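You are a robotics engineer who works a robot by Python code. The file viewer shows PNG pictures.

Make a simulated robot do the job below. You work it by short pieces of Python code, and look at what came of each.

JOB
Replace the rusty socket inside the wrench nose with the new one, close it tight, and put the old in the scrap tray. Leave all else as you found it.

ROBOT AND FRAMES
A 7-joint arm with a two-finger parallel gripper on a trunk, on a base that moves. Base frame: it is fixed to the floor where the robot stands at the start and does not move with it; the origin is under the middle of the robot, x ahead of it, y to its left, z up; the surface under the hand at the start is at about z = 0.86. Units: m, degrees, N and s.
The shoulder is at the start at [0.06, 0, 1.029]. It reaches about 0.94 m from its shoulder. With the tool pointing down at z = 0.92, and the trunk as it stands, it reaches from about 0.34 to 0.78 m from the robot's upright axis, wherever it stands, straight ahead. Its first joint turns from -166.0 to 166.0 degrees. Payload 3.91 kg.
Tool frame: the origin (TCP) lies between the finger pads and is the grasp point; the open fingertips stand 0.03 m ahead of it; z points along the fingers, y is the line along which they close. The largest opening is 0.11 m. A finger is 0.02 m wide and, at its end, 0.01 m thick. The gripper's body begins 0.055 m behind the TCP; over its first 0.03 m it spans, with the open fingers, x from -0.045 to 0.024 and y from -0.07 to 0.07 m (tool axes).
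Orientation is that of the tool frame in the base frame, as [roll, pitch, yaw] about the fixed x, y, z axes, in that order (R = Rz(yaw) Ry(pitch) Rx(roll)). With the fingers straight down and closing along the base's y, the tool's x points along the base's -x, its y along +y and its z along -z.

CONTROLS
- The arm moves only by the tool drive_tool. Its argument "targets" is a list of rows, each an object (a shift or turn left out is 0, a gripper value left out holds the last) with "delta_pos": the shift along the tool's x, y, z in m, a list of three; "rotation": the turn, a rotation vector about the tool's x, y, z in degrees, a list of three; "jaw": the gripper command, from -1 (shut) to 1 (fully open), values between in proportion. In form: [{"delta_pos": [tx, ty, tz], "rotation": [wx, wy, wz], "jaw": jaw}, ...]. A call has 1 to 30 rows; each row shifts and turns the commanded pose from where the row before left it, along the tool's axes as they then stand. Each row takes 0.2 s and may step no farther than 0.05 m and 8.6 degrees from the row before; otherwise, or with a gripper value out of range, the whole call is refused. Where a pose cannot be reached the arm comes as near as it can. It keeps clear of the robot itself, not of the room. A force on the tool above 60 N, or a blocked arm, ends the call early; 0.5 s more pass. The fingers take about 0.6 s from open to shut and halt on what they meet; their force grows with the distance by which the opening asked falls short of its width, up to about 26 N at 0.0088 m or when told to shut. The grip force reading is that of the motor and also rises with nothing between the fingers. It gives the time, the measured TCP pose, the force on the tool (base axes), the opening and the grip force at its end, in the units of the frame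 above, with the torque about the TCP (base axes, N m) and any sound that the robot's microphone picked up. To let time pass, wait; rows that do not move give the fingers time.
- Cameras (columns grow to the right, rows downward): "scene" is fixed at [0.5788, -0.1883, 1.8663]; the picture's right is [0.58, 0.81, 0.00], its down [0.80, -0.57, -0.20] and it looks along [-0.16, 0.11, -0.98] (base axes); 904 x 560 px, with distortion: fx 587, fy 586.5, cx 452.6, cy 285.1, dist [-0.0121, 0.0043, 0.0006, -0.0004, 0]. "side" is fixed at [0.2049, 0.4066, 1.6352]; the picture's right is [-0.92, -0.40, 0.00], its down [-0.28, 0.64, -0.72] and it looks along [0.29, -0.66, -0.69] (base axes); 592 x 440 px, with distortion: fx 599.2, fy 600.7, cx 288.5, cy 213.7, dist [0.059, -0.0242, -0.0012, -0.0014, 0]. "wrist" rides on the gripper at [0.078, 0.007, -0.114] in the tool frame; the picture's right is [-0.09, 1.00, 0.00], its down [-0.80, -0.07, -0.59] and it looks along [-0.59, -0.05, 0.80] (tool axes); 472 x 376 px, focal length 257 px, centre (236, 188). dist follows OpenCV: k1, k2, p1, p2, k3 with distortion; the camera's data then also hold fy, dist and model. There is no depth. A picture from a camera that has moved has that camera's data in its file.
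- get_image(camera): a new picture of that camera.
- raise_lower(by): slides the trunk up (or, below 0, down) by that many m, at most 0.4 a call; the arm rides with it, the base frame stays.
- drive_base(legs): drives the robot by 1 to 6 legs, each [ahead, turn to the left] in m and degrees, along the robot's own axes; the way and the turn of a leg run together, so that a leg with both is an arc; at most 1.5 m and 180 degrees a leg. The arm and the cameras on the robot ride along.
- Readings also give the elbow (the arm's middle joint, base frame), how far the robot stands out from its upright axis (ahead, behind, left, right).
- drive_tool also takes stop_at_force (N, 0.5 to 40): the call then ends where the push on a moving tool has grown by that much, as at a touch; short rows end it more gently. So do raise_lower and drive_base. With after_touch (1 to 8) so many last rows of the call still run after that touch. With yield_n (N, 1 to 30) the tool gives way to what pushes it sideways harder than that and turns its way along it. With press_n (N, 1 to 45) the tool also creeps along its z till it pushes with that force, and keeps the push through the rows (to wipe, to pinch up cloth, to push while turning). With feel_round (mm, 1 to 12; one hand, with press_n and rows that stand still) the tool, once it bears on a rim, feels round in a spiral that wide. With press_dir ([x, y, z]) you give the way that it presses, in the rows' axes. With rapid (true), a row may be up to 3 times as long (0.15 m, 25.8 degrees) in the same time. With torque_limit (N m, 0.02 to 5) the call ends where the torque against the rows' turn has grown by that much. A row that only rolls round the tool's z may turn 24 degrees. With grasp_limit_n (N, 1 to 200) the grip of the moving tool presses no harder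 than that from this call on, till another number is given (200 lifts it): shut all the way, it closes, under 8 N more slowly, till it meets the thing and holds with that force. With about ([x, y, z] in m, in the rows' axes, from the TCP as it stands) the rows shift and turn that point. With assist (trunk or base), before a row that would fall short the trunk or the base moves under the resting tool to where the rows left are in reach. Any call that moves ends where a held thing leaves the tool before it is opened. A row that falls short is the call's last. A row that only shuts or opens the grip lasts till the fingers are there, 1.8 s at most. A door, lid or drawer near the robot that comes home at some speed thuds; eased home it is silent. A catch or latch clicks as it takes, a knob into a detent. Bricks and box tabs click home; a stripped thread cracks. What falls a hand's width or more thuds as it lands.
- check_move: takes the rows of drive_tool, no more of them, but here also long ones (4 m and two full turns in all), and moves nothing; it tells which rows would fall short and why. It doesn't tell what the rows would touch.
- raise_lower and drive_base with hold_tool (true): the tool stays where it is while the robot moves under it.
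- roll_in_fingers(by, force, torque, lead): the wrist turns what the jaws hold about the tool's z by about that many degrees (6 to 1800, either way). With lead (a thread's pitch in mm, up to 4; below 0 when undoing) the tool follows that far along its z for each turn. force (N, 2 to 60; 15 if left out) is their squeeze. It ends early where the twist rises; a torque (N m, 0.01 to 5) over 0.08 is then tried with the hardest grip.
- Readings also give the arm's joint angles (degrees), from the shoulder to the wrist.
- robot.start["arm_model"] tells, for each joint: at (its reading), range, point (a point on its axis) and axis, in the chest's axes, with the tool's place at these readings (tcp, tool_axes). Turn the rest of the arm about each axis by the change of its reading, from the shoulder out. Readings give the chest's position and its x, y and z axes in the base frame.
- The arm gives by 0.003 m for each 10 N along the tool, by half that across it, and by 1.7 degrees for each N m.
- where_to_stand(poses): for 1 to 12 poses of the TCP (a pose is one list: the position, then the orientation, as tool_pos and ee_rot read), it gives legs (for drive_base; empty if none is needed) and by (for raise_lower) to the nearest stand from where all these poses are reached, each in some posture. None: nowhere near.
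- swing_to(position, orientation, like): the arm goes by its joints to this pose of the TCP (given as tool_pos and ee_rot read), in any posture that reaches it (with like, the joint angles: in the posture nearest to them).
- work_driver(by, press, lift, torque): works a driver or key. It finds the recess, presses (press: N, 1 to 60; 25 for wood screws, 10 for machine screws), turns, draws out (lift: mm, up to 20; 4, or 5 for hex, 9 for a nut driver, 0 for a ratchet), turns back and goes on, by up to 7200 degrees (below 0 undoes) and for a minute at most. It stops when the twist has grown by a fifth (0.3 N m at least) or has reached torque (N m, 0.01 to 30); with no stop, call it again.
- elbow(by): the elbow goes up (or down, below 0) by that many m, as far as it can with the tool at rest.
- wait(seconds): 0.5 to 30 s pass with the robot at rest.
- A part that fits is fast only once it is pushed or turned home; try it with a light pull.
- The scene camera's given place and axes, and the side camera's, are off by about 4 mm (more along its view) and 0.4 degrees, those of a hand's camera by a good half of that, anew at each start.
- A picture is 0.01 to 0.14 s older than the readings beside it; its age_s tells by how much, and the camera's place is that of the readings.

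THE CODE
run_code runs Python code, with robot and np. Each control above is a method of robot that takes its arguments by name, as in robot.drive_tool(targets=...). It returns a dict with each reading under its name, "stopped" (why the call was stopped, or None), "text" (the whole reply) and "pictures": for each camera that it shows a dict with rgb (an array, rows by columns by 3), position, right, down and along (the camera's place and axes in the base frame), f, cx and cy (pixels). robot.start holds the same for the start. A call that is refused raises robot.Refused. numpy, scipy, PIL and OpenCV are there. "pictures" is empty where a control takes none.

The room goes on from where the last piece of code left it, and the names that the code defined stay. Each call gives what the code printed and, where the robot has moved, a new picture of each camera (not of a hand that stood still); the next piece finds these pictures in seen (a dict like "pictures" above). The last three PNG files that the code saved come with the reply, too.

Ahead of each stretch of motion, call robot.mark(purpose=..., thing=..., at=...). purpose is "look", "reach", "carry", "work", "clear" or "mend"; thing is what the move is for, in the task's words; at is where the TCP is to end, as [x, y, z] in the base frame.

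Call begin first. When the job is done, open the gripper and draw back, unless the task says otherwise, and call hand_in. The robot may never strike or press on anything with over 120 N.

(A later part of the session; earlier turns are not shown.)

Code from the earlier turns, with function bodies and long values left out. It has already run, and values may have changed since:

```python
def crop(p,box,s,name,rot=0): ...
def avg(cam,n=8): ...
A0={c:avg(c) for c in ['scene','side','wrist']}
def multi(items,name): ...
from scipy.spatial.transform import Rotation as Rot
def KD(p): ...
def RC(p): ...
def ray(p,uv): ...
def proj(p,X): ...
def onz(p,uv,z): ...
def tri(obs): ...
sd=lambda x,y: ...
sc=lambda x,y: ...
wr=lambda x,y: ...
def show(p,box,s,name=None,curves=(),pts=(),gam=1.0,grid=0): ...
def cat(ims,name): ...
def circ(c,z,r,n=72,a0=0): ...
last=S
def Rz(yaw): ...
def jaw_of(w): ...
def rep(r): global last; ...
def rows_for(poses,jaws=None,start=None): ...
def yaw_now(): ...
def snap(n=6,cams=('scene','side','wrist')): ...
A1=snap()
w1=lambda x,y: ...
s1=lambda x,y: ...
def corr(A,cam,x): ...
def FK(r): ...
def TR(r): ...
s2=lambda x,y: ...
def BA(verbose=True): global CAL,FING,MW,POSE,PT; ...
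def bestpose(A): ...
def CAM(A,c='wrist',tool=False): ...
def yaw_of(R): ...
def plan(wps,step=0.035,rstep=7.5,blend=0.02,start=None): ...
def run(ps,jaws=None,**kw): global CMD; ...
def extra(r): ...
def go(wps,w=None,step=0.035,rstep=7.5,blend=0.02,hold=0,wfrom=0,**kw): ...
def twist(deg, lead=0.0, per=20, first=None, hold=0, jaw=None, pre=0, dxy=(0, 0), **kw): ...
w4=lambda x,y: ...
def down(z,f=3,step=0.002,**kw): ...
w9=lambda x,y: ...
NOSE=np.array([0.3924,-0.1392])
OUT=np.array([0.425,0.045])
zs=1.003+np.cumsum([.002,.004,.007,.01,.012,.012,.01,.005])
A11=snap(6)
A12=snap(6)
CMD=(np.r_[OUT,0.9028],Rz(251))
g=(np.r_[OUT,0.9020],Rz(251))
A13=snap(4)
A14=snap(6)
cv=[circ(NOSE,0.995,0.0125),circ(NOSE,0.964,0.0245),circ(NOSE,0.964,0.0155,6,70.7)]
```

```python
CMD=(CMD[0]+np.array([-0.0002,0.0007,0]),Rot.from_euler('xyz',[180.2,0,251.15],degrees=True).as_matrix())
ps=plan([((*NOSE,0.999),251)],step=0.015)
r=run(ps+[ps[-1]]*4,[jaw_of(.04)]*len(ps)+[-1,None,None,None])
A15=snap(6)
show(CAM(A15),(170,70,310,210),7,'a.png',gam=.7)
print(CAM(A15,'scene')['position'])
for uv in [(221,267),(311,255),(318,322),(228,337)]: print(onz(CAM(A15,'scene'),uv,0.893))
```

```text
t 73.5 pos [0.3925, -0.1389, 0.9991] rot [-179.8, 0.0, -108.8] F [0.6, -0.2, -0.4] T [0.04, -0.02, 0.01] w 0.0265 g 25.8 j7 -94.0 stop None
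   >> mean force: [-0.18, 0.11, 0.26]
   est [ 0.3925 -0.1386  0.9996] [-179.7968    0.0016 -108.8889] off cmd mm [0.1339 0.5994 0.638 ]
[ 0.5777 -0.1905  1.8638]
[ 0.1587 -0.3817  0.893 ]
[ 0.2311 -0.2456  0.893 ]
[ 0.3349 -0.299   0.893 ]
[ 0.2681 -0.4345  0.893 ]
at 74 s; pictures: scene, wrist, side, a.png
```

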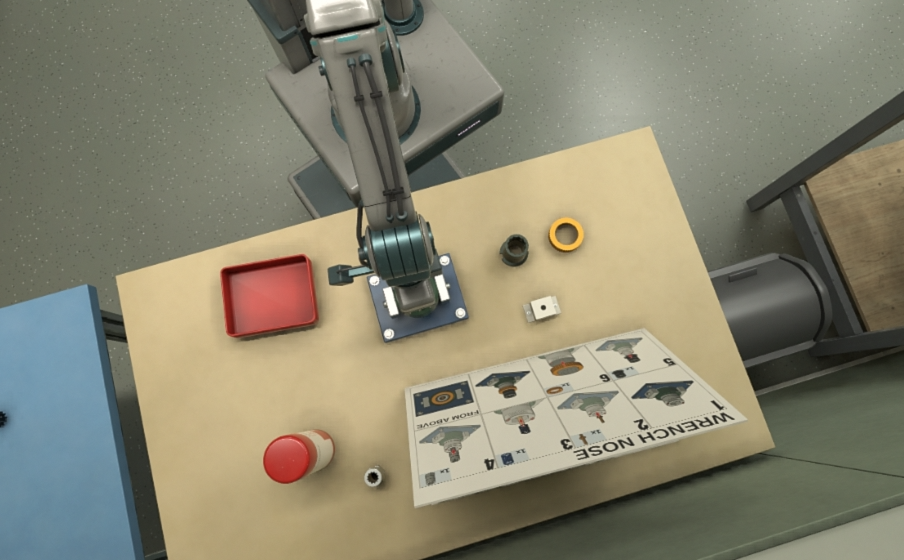

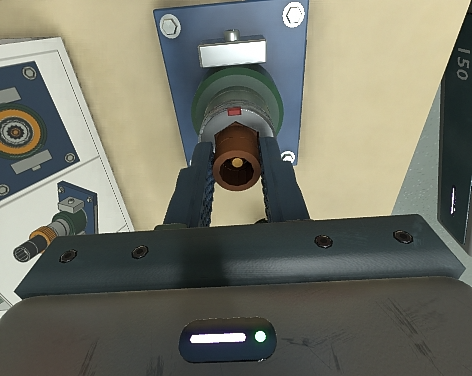

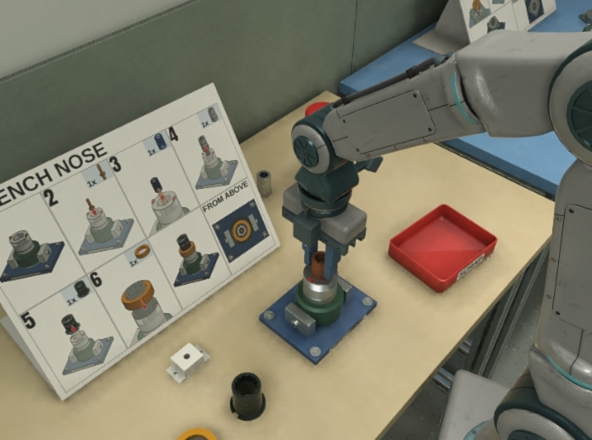

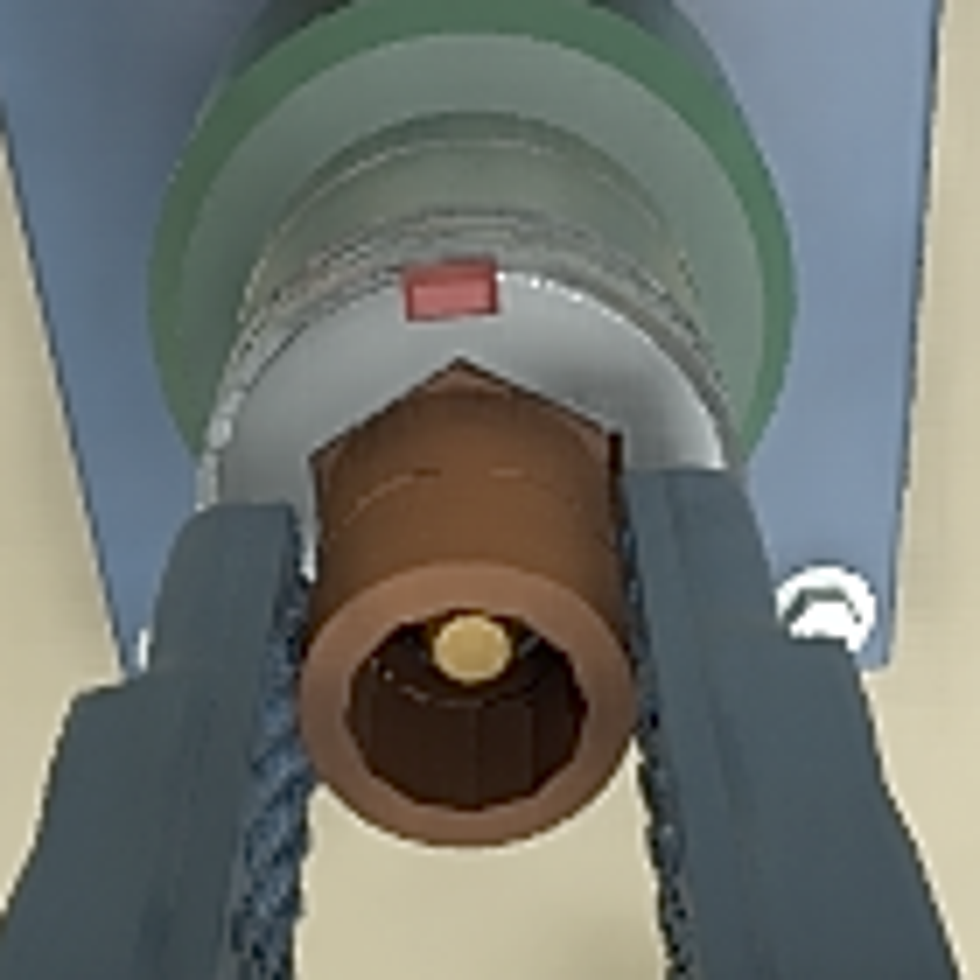

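```python
TRAY=np.array([0.252,-0.340])
robot.mark(purpose='carry',thing='rusty socket to the scrap tray',at=[*TRAY,0.914])
zs=0.999+np.cumsum([.002,.004,.006,.008,.01,.011,.01,.005])
r=run([(np.r_[NOSE,z],Rz(251)) for z in zs])
A16=snap(6)
show(CAM(A16),(170,50,310,210),6,'a.png',gam=.7)
show(A16['side'],(270,190,380,330),8,'b.png',gam=.7)
ps=plan([((0.355,-0.195,1.055),251),((*TRAY,0.985),251),((*TRAY,0.925),251)],step=.04,blend=.04)
print(robot.check_move(targets=rows_for(ps,None,CMD))['text'])
```

```text
t 75.4 pos [0.3919, -0.139, 1.0569] rot [-179.8, 0.0, -108.8] F [-0.2, 0.3, -1.3] T [0.01, -0.01, -0.02] w 0.0265 g 26.3 j7 -93.9 stop None
   est [ 0.3921 -0.139   1.0568] [-179.7993   -0.017  -108.8458] off cmd mm [-0.3317  0.2098  1.8389]
every row is in reach
at 75 s; pictures: scene, wrist, side, a.png, b.png
```

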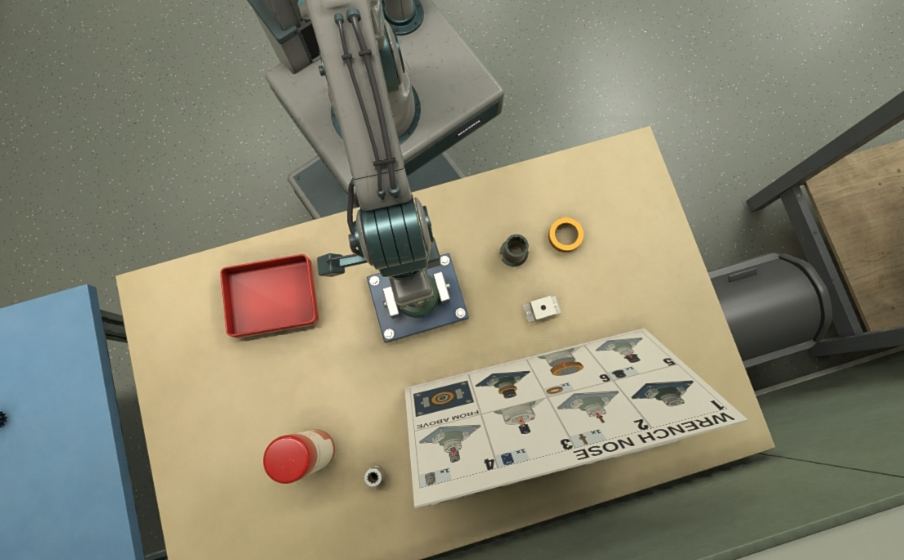

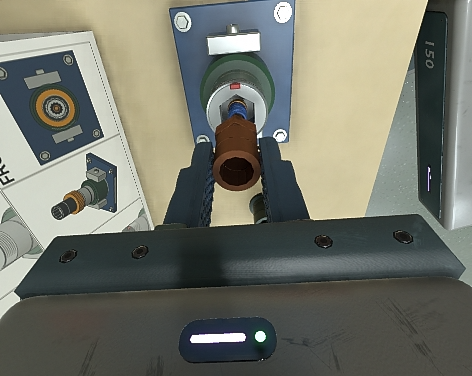

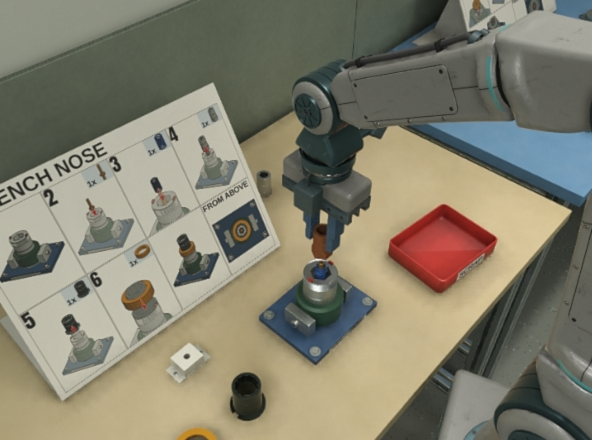

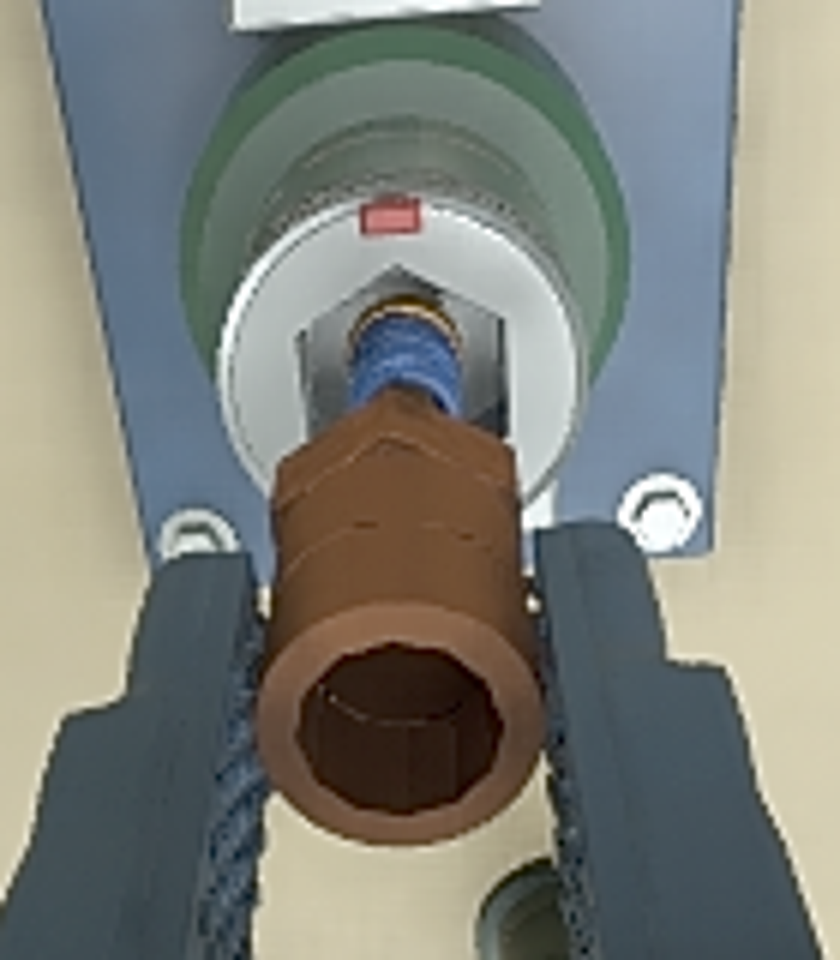

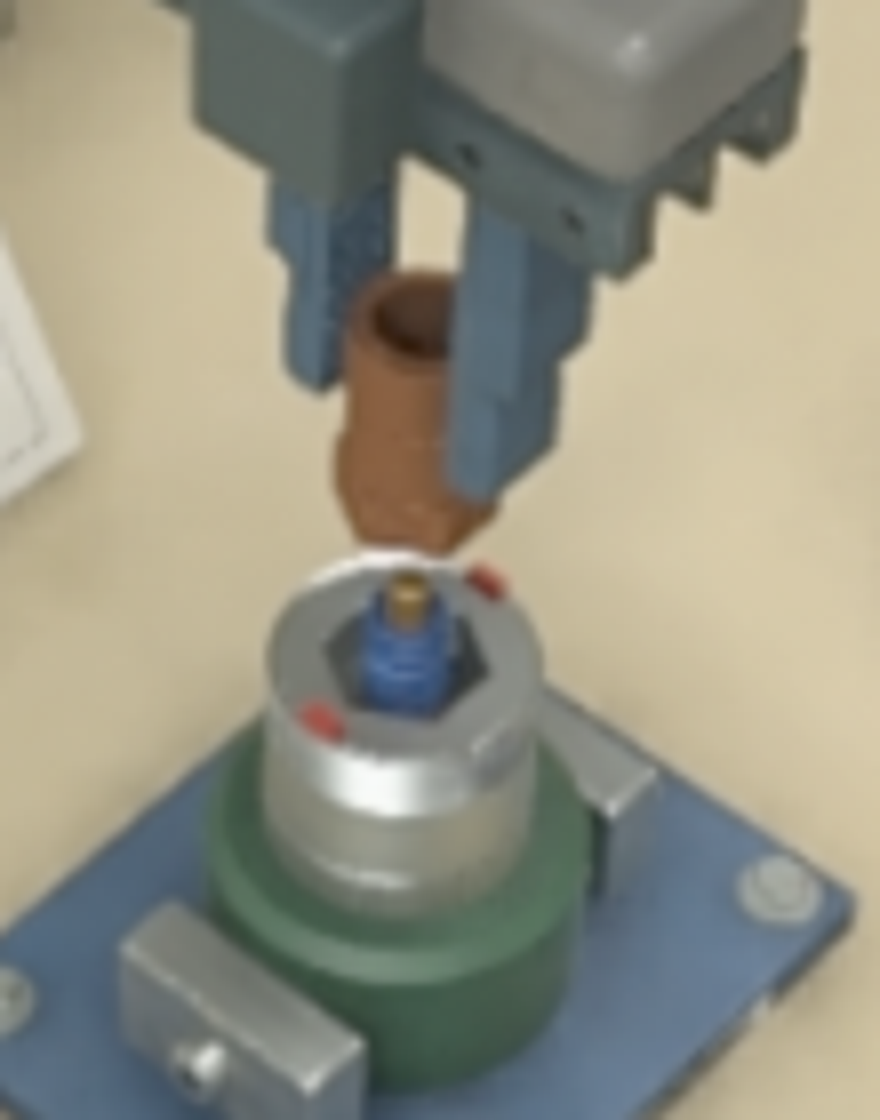

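```python
r=go([((0.355,-0.195,1.055),251),((*TRAY,0.985),251),((*TRAY,0.924),251)],step=.04,blend=.04)
r=down(0.902,3,step=0.0018)
A17=snap(8)
show(A17['side'],(380,190,510,310),8,'a.png',gam=.8)
cat([show(A17['scene'],(385,260,445,320),11,gam=.8),show(A17['side'],(290,250,350,310),11,gam=.8)],'b.png')
```

```text
t 77.9 pos [0.2514, -0.3404, 0.924] rot [-179.8, 0.0, -108.8] F [-0.7, -0.1, -1.1] T [-0.01, -0.01, 0.0] w 0.0265 g 25.6 j7 -140.5 stop None
   est [ 0.2513 -0.3401  0.9244] [-179.8191   -0.0315 -108.8521] off cmd mm [-0.744  -0.1389  0.3722]
t 79.7 pos [0.2517, -0.3397, 0.9178] rot [-179.8, 0.0, -108.8] F [0.4, 0.2, 0.4] T [-0.01, 0.01, 0.0] w 0.0265 g 25.8 j7 -140.9 stop stopped in row 7: the force on the tool changed by as much as was asked; the commanded pose now lies on the row's line, as far along as the tool got
   >> stopped in row 7: the force on the tool changed by as much as was asked; the commanded pose now lies on the row's line, as far along as the tool got
   est [ 0.2517 -0.3396  0.9176] [-179.8405   -0.0075 -108.8248] off cmd mm [0. 0. 0.]
at 80 s; pictures: scene, wrist, side, a.png, b.png
```

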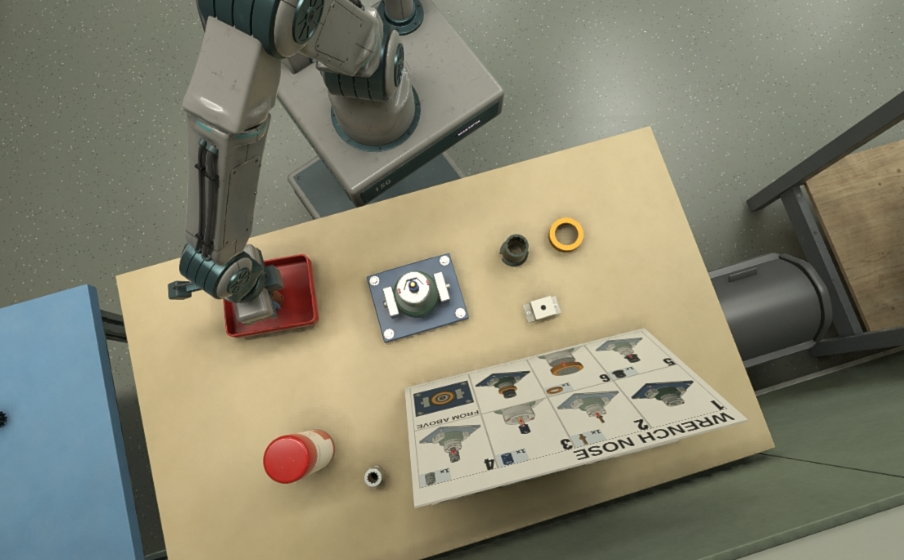

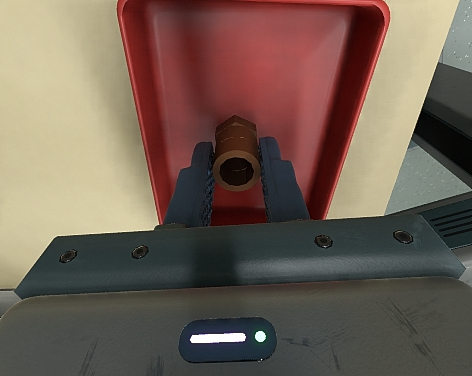

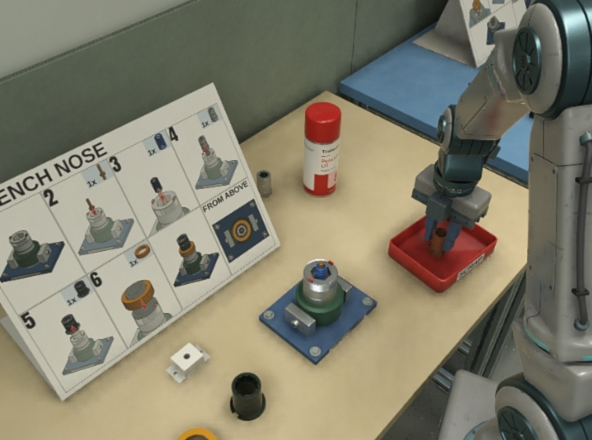

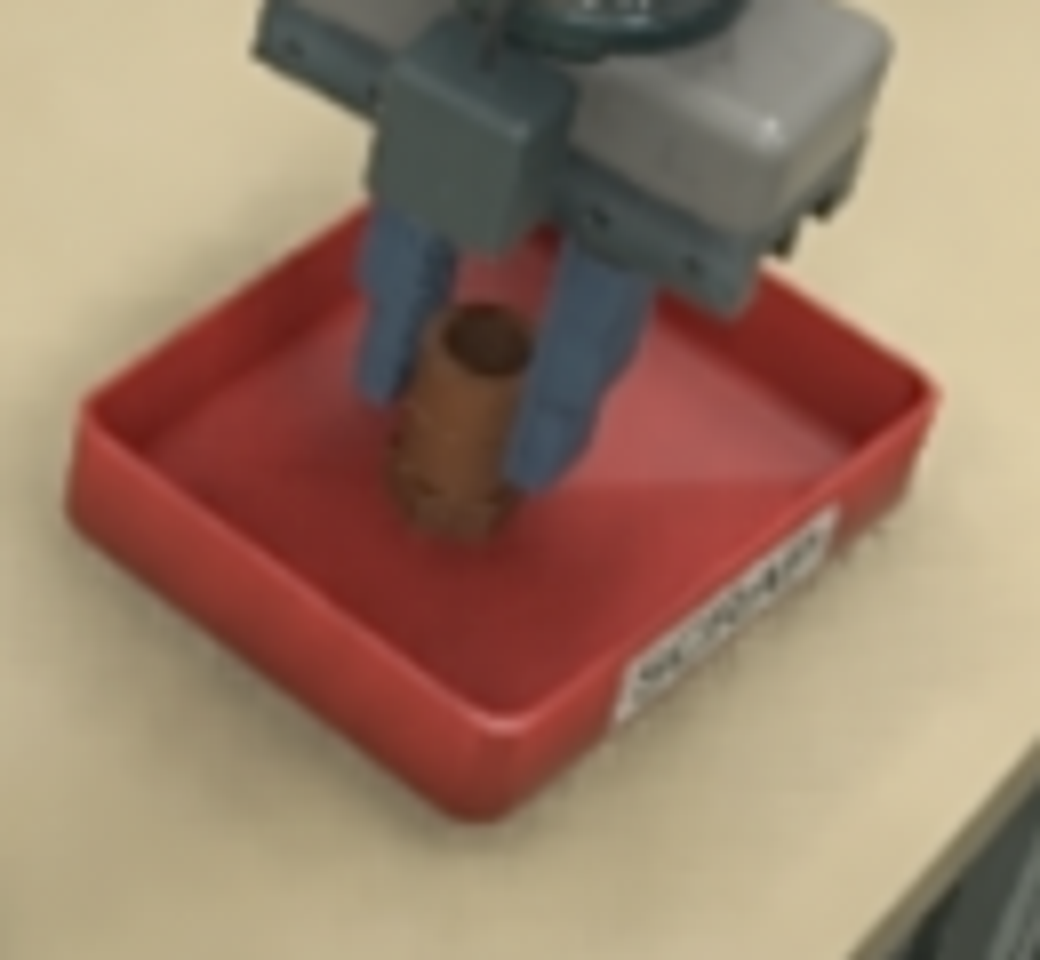

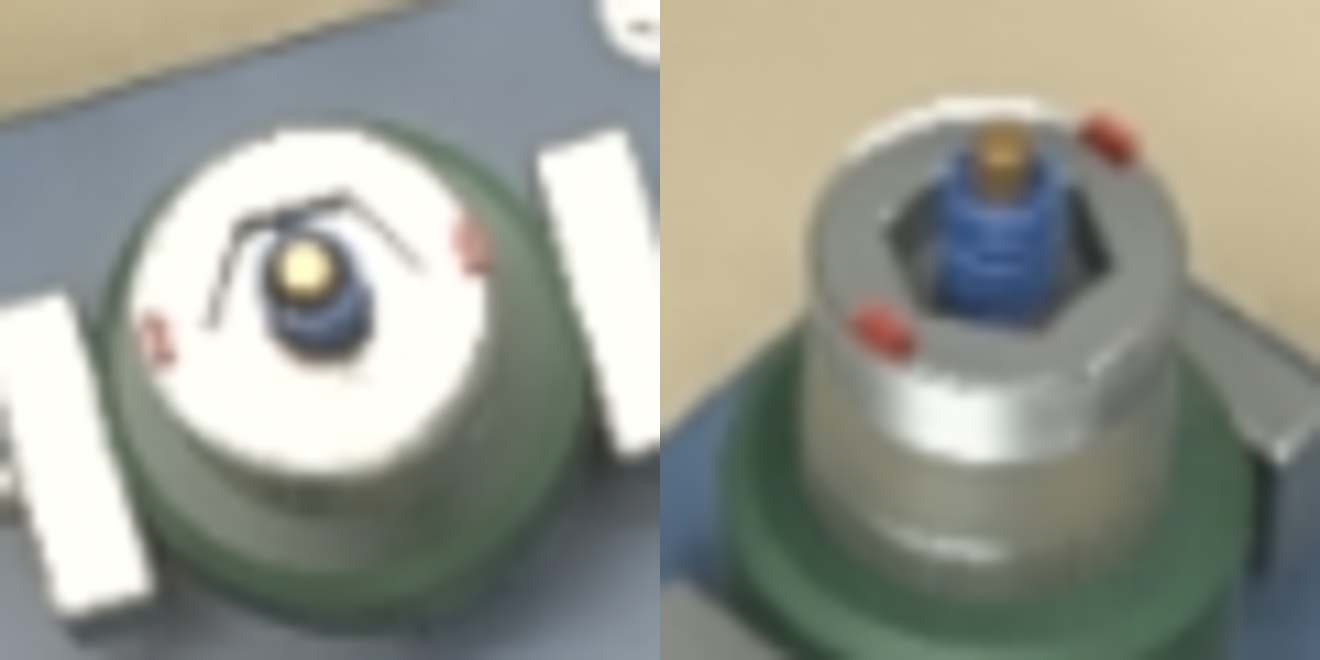

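```python
cs,cc=CAM(A17,'side'),CAM(A17,'scene')
for nm,a,b in [('board top R',(212.8,82.0),(415,506)),('board bot R',(280,246),(405,388)),('board bot L',(63,401),(644,328)),('can top',(322.5,112),(287.5,459))]:
    print(nm,*tri([(cs,a),(cc,b)]))
CAN=tri([(cs,(322.5,112)),(cc,(287.5,459))])[0]
NEW=PT['new']
cv=[circ(CAN,CAN[2],.031),circ(CAN,.863,.033),circ(NEW,NEW[2],.0135),circ(NEW,.863,.0155)]
cat([show(cs,(195,70,355,210),4.5,curves=cv),show(cc,(255,380,445,540),4,curves=cv)],'a.png')
def box(x0,x1,y0,y1,z0,z1,A):
    t,R=bestpose(A)
    P=[(x0,y0,z0),(x1,y0,z0),(x1,y1,z0),(x0,y1,z0),(x0,y0,z0),(x0,y0,z1),(x1,y0,z1),(x1,y0,z0),(x1,y0,z1),(x1,y1,z1),(x1,y1,z0),(x1,y1,z1),(x0,y1,z1),(x0,y1,z0),(x0,y1,z1),(x0,y0,z1)]
    return t+np.array(P)@R.T
BX=[(-.022,.022,-.066,.066,-.055,-.1),(-.046,-.02,-.018,.018,-.06,-.11),(.065,.11,-.012,.024,-.10,-.148)]
ims=[]
for A,c,b in [(A17,'scene',(155,225,305,335)),(A12,'scene',(445,175,595,285))]:
    ims.append(show(CAM(A,c),b,5,curves=[box(*x,A) for x in BX],gam=.7))
cat(ims,'b.png')
ims=[]
for A,c,b in [(A1,'side',(270,125,410,265)),(A0,'side',(320,55,460,215))]:
    ims.append(show(CAM(A,c),b,5,curves=[box(*x,A) for x in BX],gam=.7))
cat(ims,'c.png')
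```

```text
board top R [ 0.6454 -0.3011  1.1252] [array([-0.8,  0.1]), array([-1. , -0.4])]
board bot R [ 0.5064 -0.2451  0.863 ] [array([-0.2,  0. ]), array([-0.2, -0.1])]
board bot L [0.6617 0.1432 0.8656] [array([-1.4,  0.1]), array([-1. , -0.3])]
can top [ 0.5028 -0.421   1.0333] [array([-0.5,  0.1]), array([-0.5, -0.3])]
at 80 s; pictures: a.png, b.png, c.png
```

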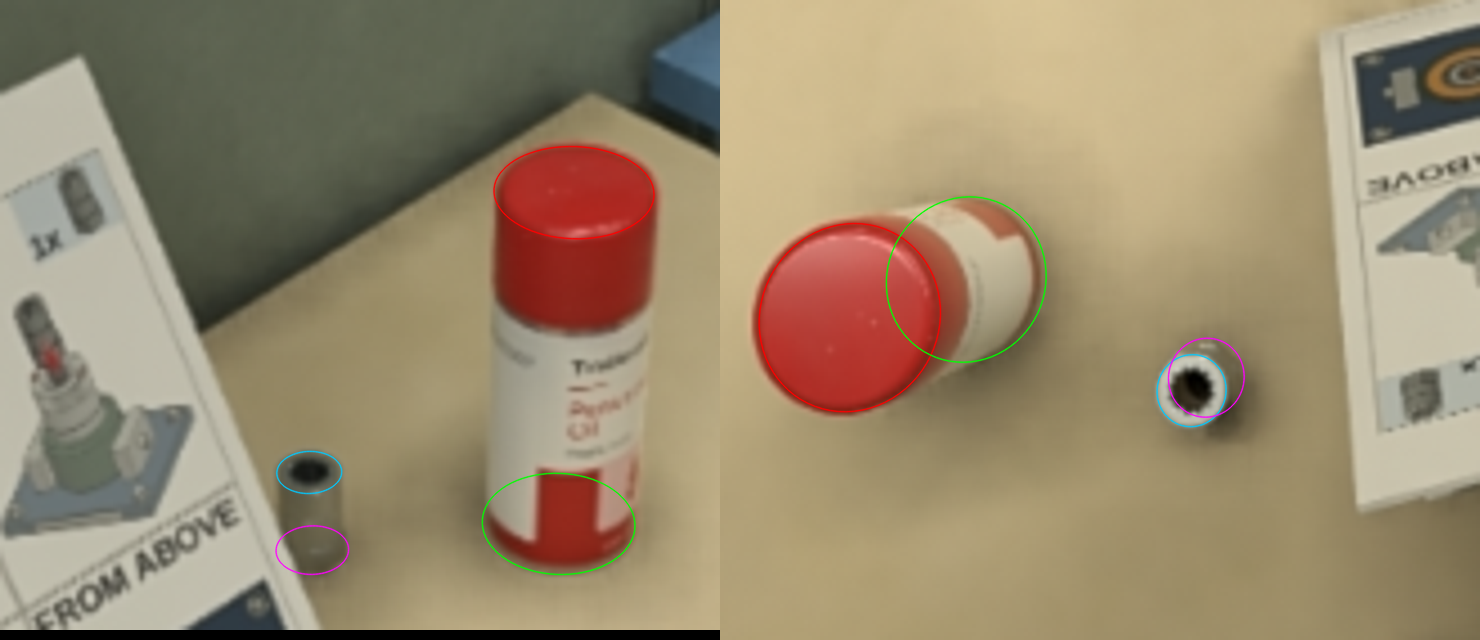

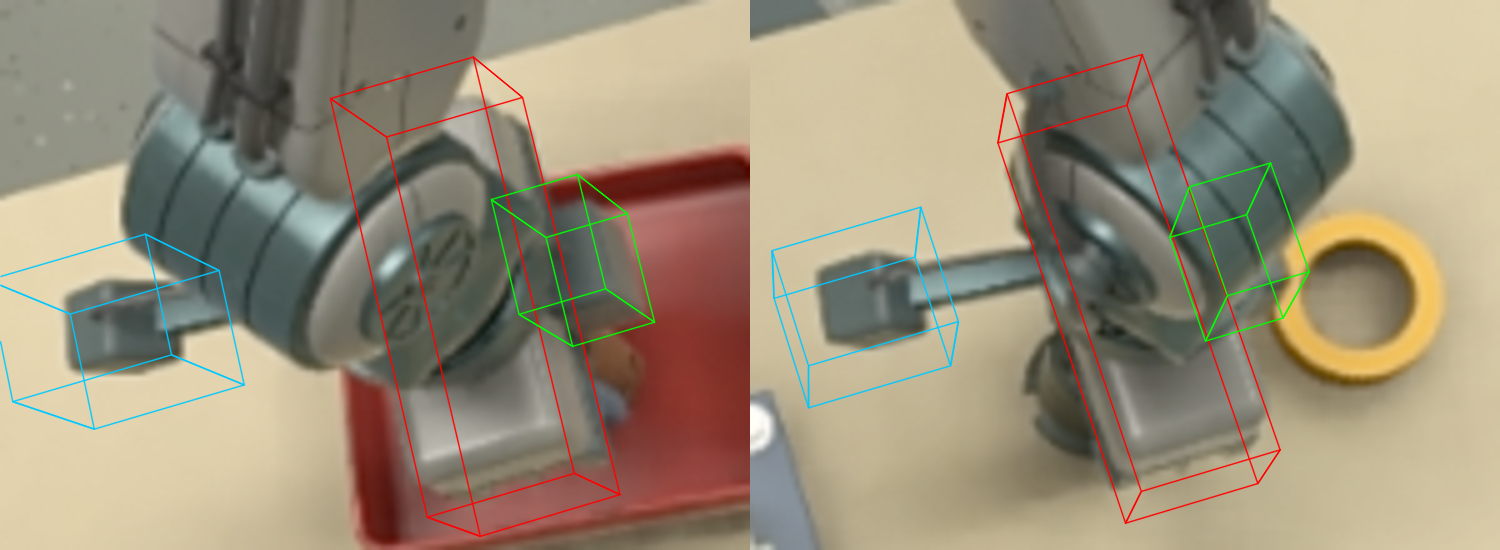

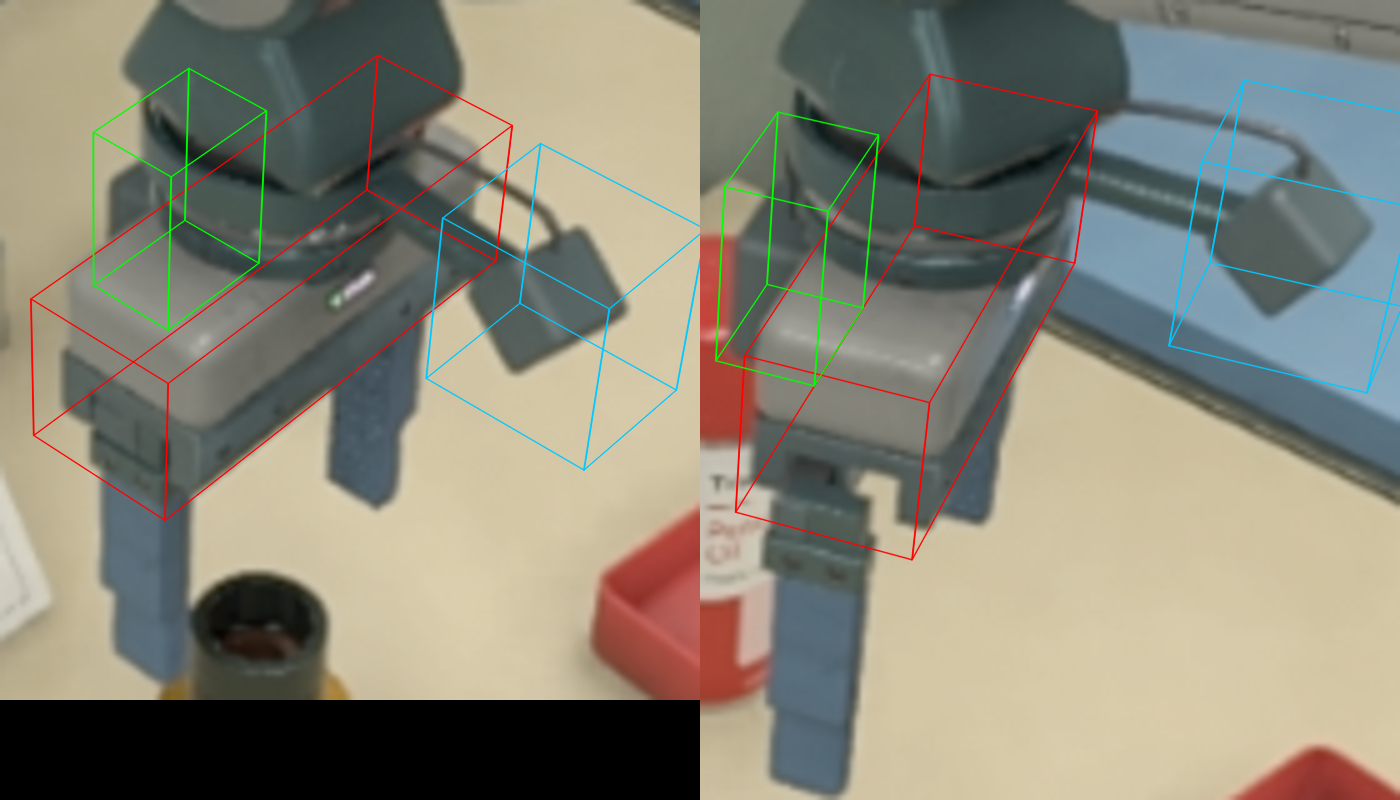

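```python
CMD=(np.r_[TRAY,0.9174],Rz(251))
robot.mark(purpose='clear',thing='rusty socket',at=[*TRAY,0.97])
r=run([CMD],[jaw_of(.046)])
CMD=(CMD[0],Rot.from_euler('xyz',[180.15,0,251.15],degrees=True).as_matrix())
NEW=np.array([0.5933,-0.3622])
robot.mark(purpose='reach',thing='new socket',at=[*NEW,0.912])
wp=[((*TRAY,1.0),251),((0.42,-0.34,1.075),254),((*NEW,1.075),257),((*NEW,0.965),257)]
print(robot.check_move(targets=rows_for(plan(wp,.04,blend=.04),None,CMD))['text'])
r=go(wp,step=.04,blend=.04,hold=1)
A18=snap(8)
cv=[circ(NEW,0.907,.0135),circ(NEW,.863,.0155)]
show(CAM(A18),(195,65,285,155),11,'a.png',curves=cv,gam=.8)
show(A18['side'],(190,30,370,220),5,'b.png',gam=.8)
```

```text
t 80.3 pos [0.2525, -0.3406, 0.9175] rot [-179.8, 0.0, -108.8] F [0.1, 0.9, 0.6] T [0.02, -0.01, -0.01] w 0.0456 g 0.1 j7 -140.7 stop None
   >> mean force: [-0.14, -0.05, -0.03]
   est [ 0.2525 -0.34    0.9178] [-179.7952   -0.0285 -108.8748] off cmd mm [0.472  0.0003 0.3563]
every row is in reach
t 84.0 pos [0.5944, -0.3636, 0.9647] rot [179.9, -0.1, -103.4] F [0.1, 0.5, -0.1] T [0.01, -0.02, -0.01] w 0.0456 g 0.2 j7 -115.6 stop None
   est [ 0.5939 -0.3628  0.9646] [ 179.8893   -0.11   -103.3757] off cmd mm [ 0.5835 -0.6286 -0.4164]
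at 84 s; pictures: scene, wrist, side, a.png, b.png
```

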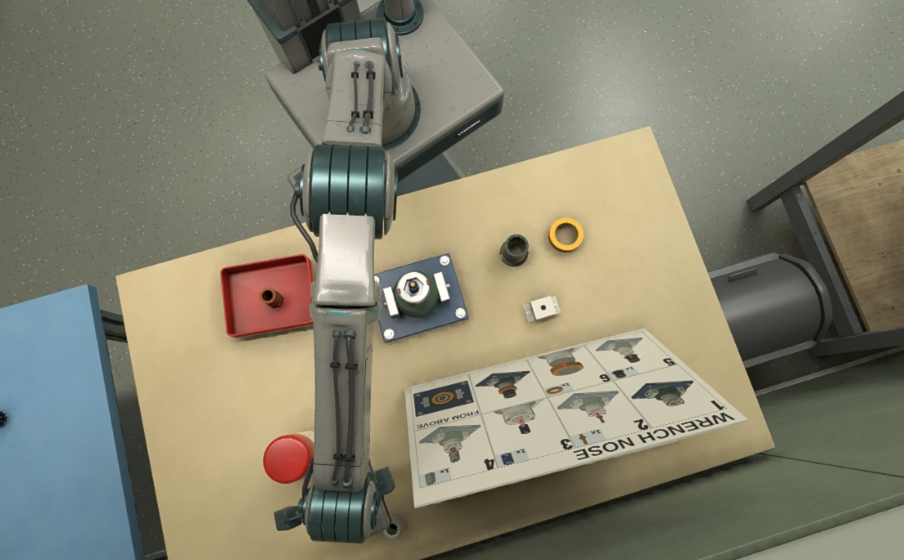

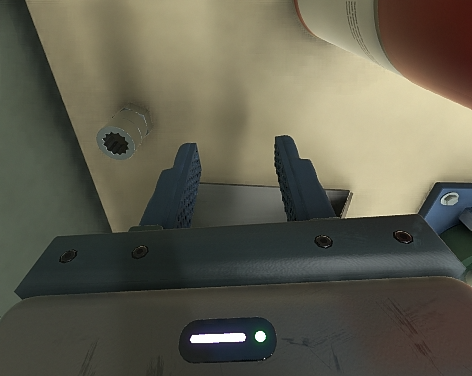

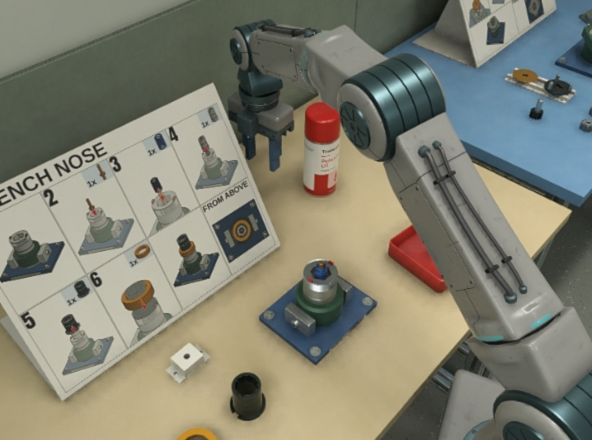

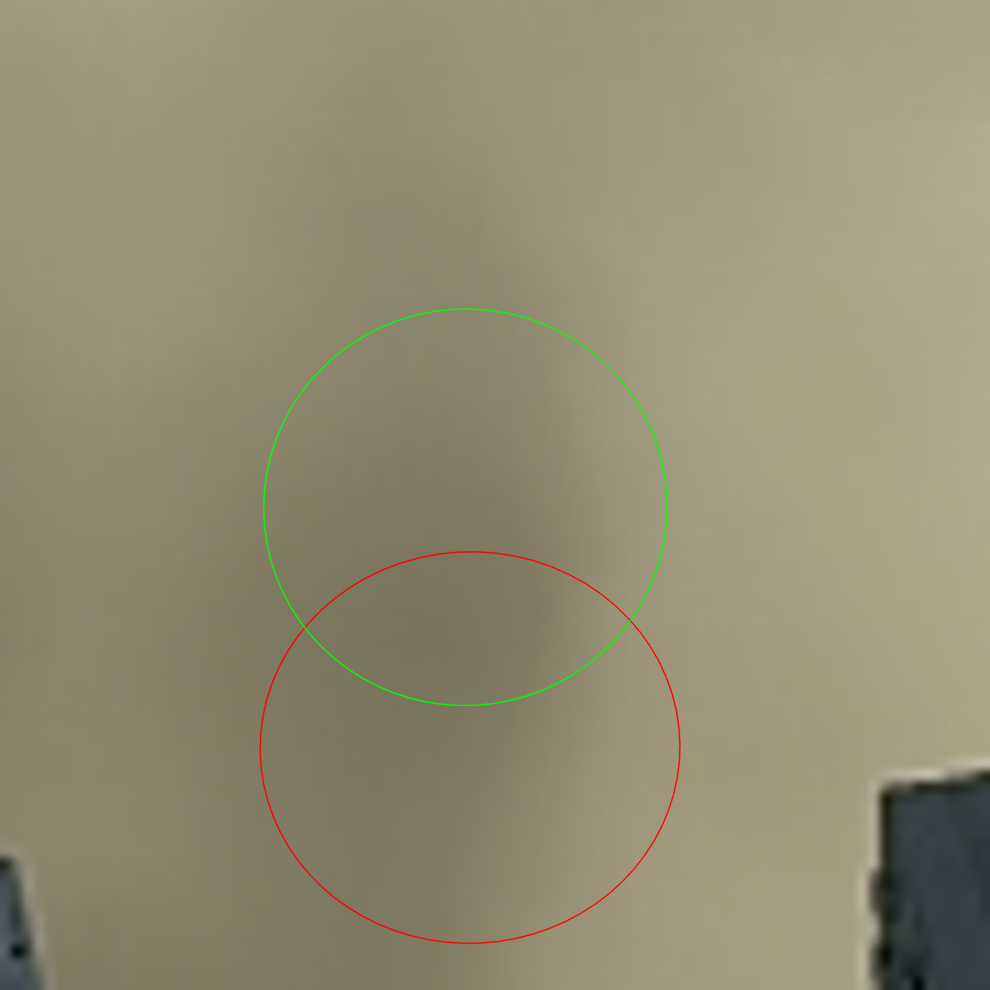

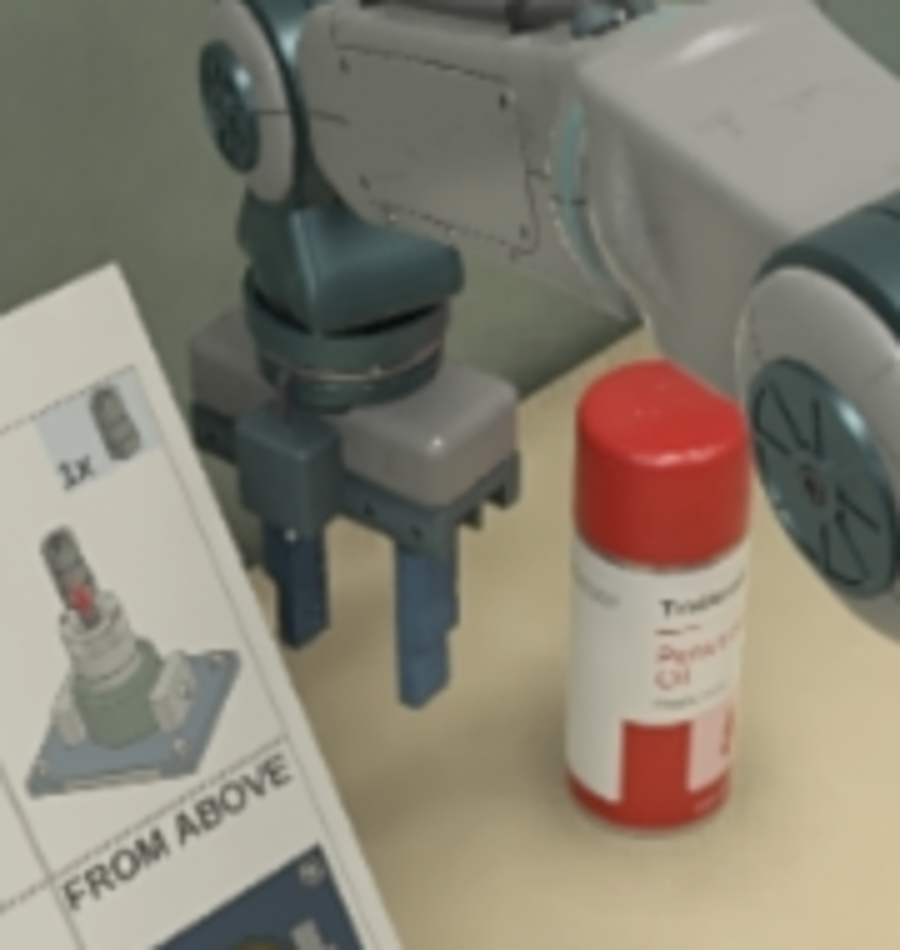

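```python
A19=snap(8)
print(np.abs(A19['wrist']['rgb'].astype(float)-A18['wrist']['rgb'])[90:170,85:165].mean())
X,e=tri([(CAM(A19),(116.3,143.3)),(CAM(A19,'scene'),(392.5,527))]);print(X,e)
N2=onz(CAM(A19),(116.3,143.3),0.9075);print(N2)
cv=[circ(N2,0.9075,.0135),circ(N2,.863,.0155)]
cat([show(CAM(A19),(85,90,165,170),9,gam=.8),show(CAM(A19),(85,90,165,170),9,curves=cv,gam=.8)],'a.png')
show(CAM(A19,'scene'),(340,450,520,560),7,'b.png',gam=.7,curves=cv)
show(CAM(A19),(0,0,472,260),3,'c.png',gam=.6,grid=20)
for uv in [(27,0),(112,230),(200,183),(350,190)]: print(uv,onz(CAM(A19),uv,0.863))
for uv in [(420,560),(775,447)]: print(uv,onz(CAM(A19,'scene'),uv,0.863))
print(last['text'])
```

```text
2.66015625
[ 0.6741 -0.381   0.9098] [array([5.6, 1.7]), array([-0.6,  2.6])]
[ 0.6785 -0.3827  0.9075]
(27, 0) [ 0.7027 -0.4786  0.863 ]
(112, 230) [ 0.7757 -0.2743  0.863 ]
(200, 183) [ 0.6519 -0.3037  0.863 ]
(350, 190) [ 0.5077 -0.246   0.863 ]
(420, 560) [ 0.7425 -0.38    0.863 ]
(775, 447) [0.9428 0.1951 0.863 ]
time: 84.0
tool_pos: [0.5944, -0.3636, 0.9647]
ee_rot: [179.9, -0.1, -103.4]
contact_force: [0.1, 0.5, -0.1]
torque: [0.01, -0.02, -0.01]
gripper_width: 0.0456
grasp_force: 0.2
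joint angles: [28.5, 47.7, -11.0, 63.6, 8.5, 69.5, -115.6]
elbow: [0.3283, -0.151, 1.2569]
joints allow a turn about the tool's z of: [310.0, -70.0]
trunk travel left (down, up): [-0.474, 0.136]
robot x, y, heading: [-0.0021, -0.0021, 0.1]
stands out: [0.654, 0.25, 0.258, 0.463]
chest position: [-0.0, 0.0007, 1.029]
chest axes: [[1.0, 0.0, -0.0001], [0.0, 1.0, 0.0], [0.0001, 0.0, 1.0]]
at 84 s; pictures: a.png, b.png, c.png
```

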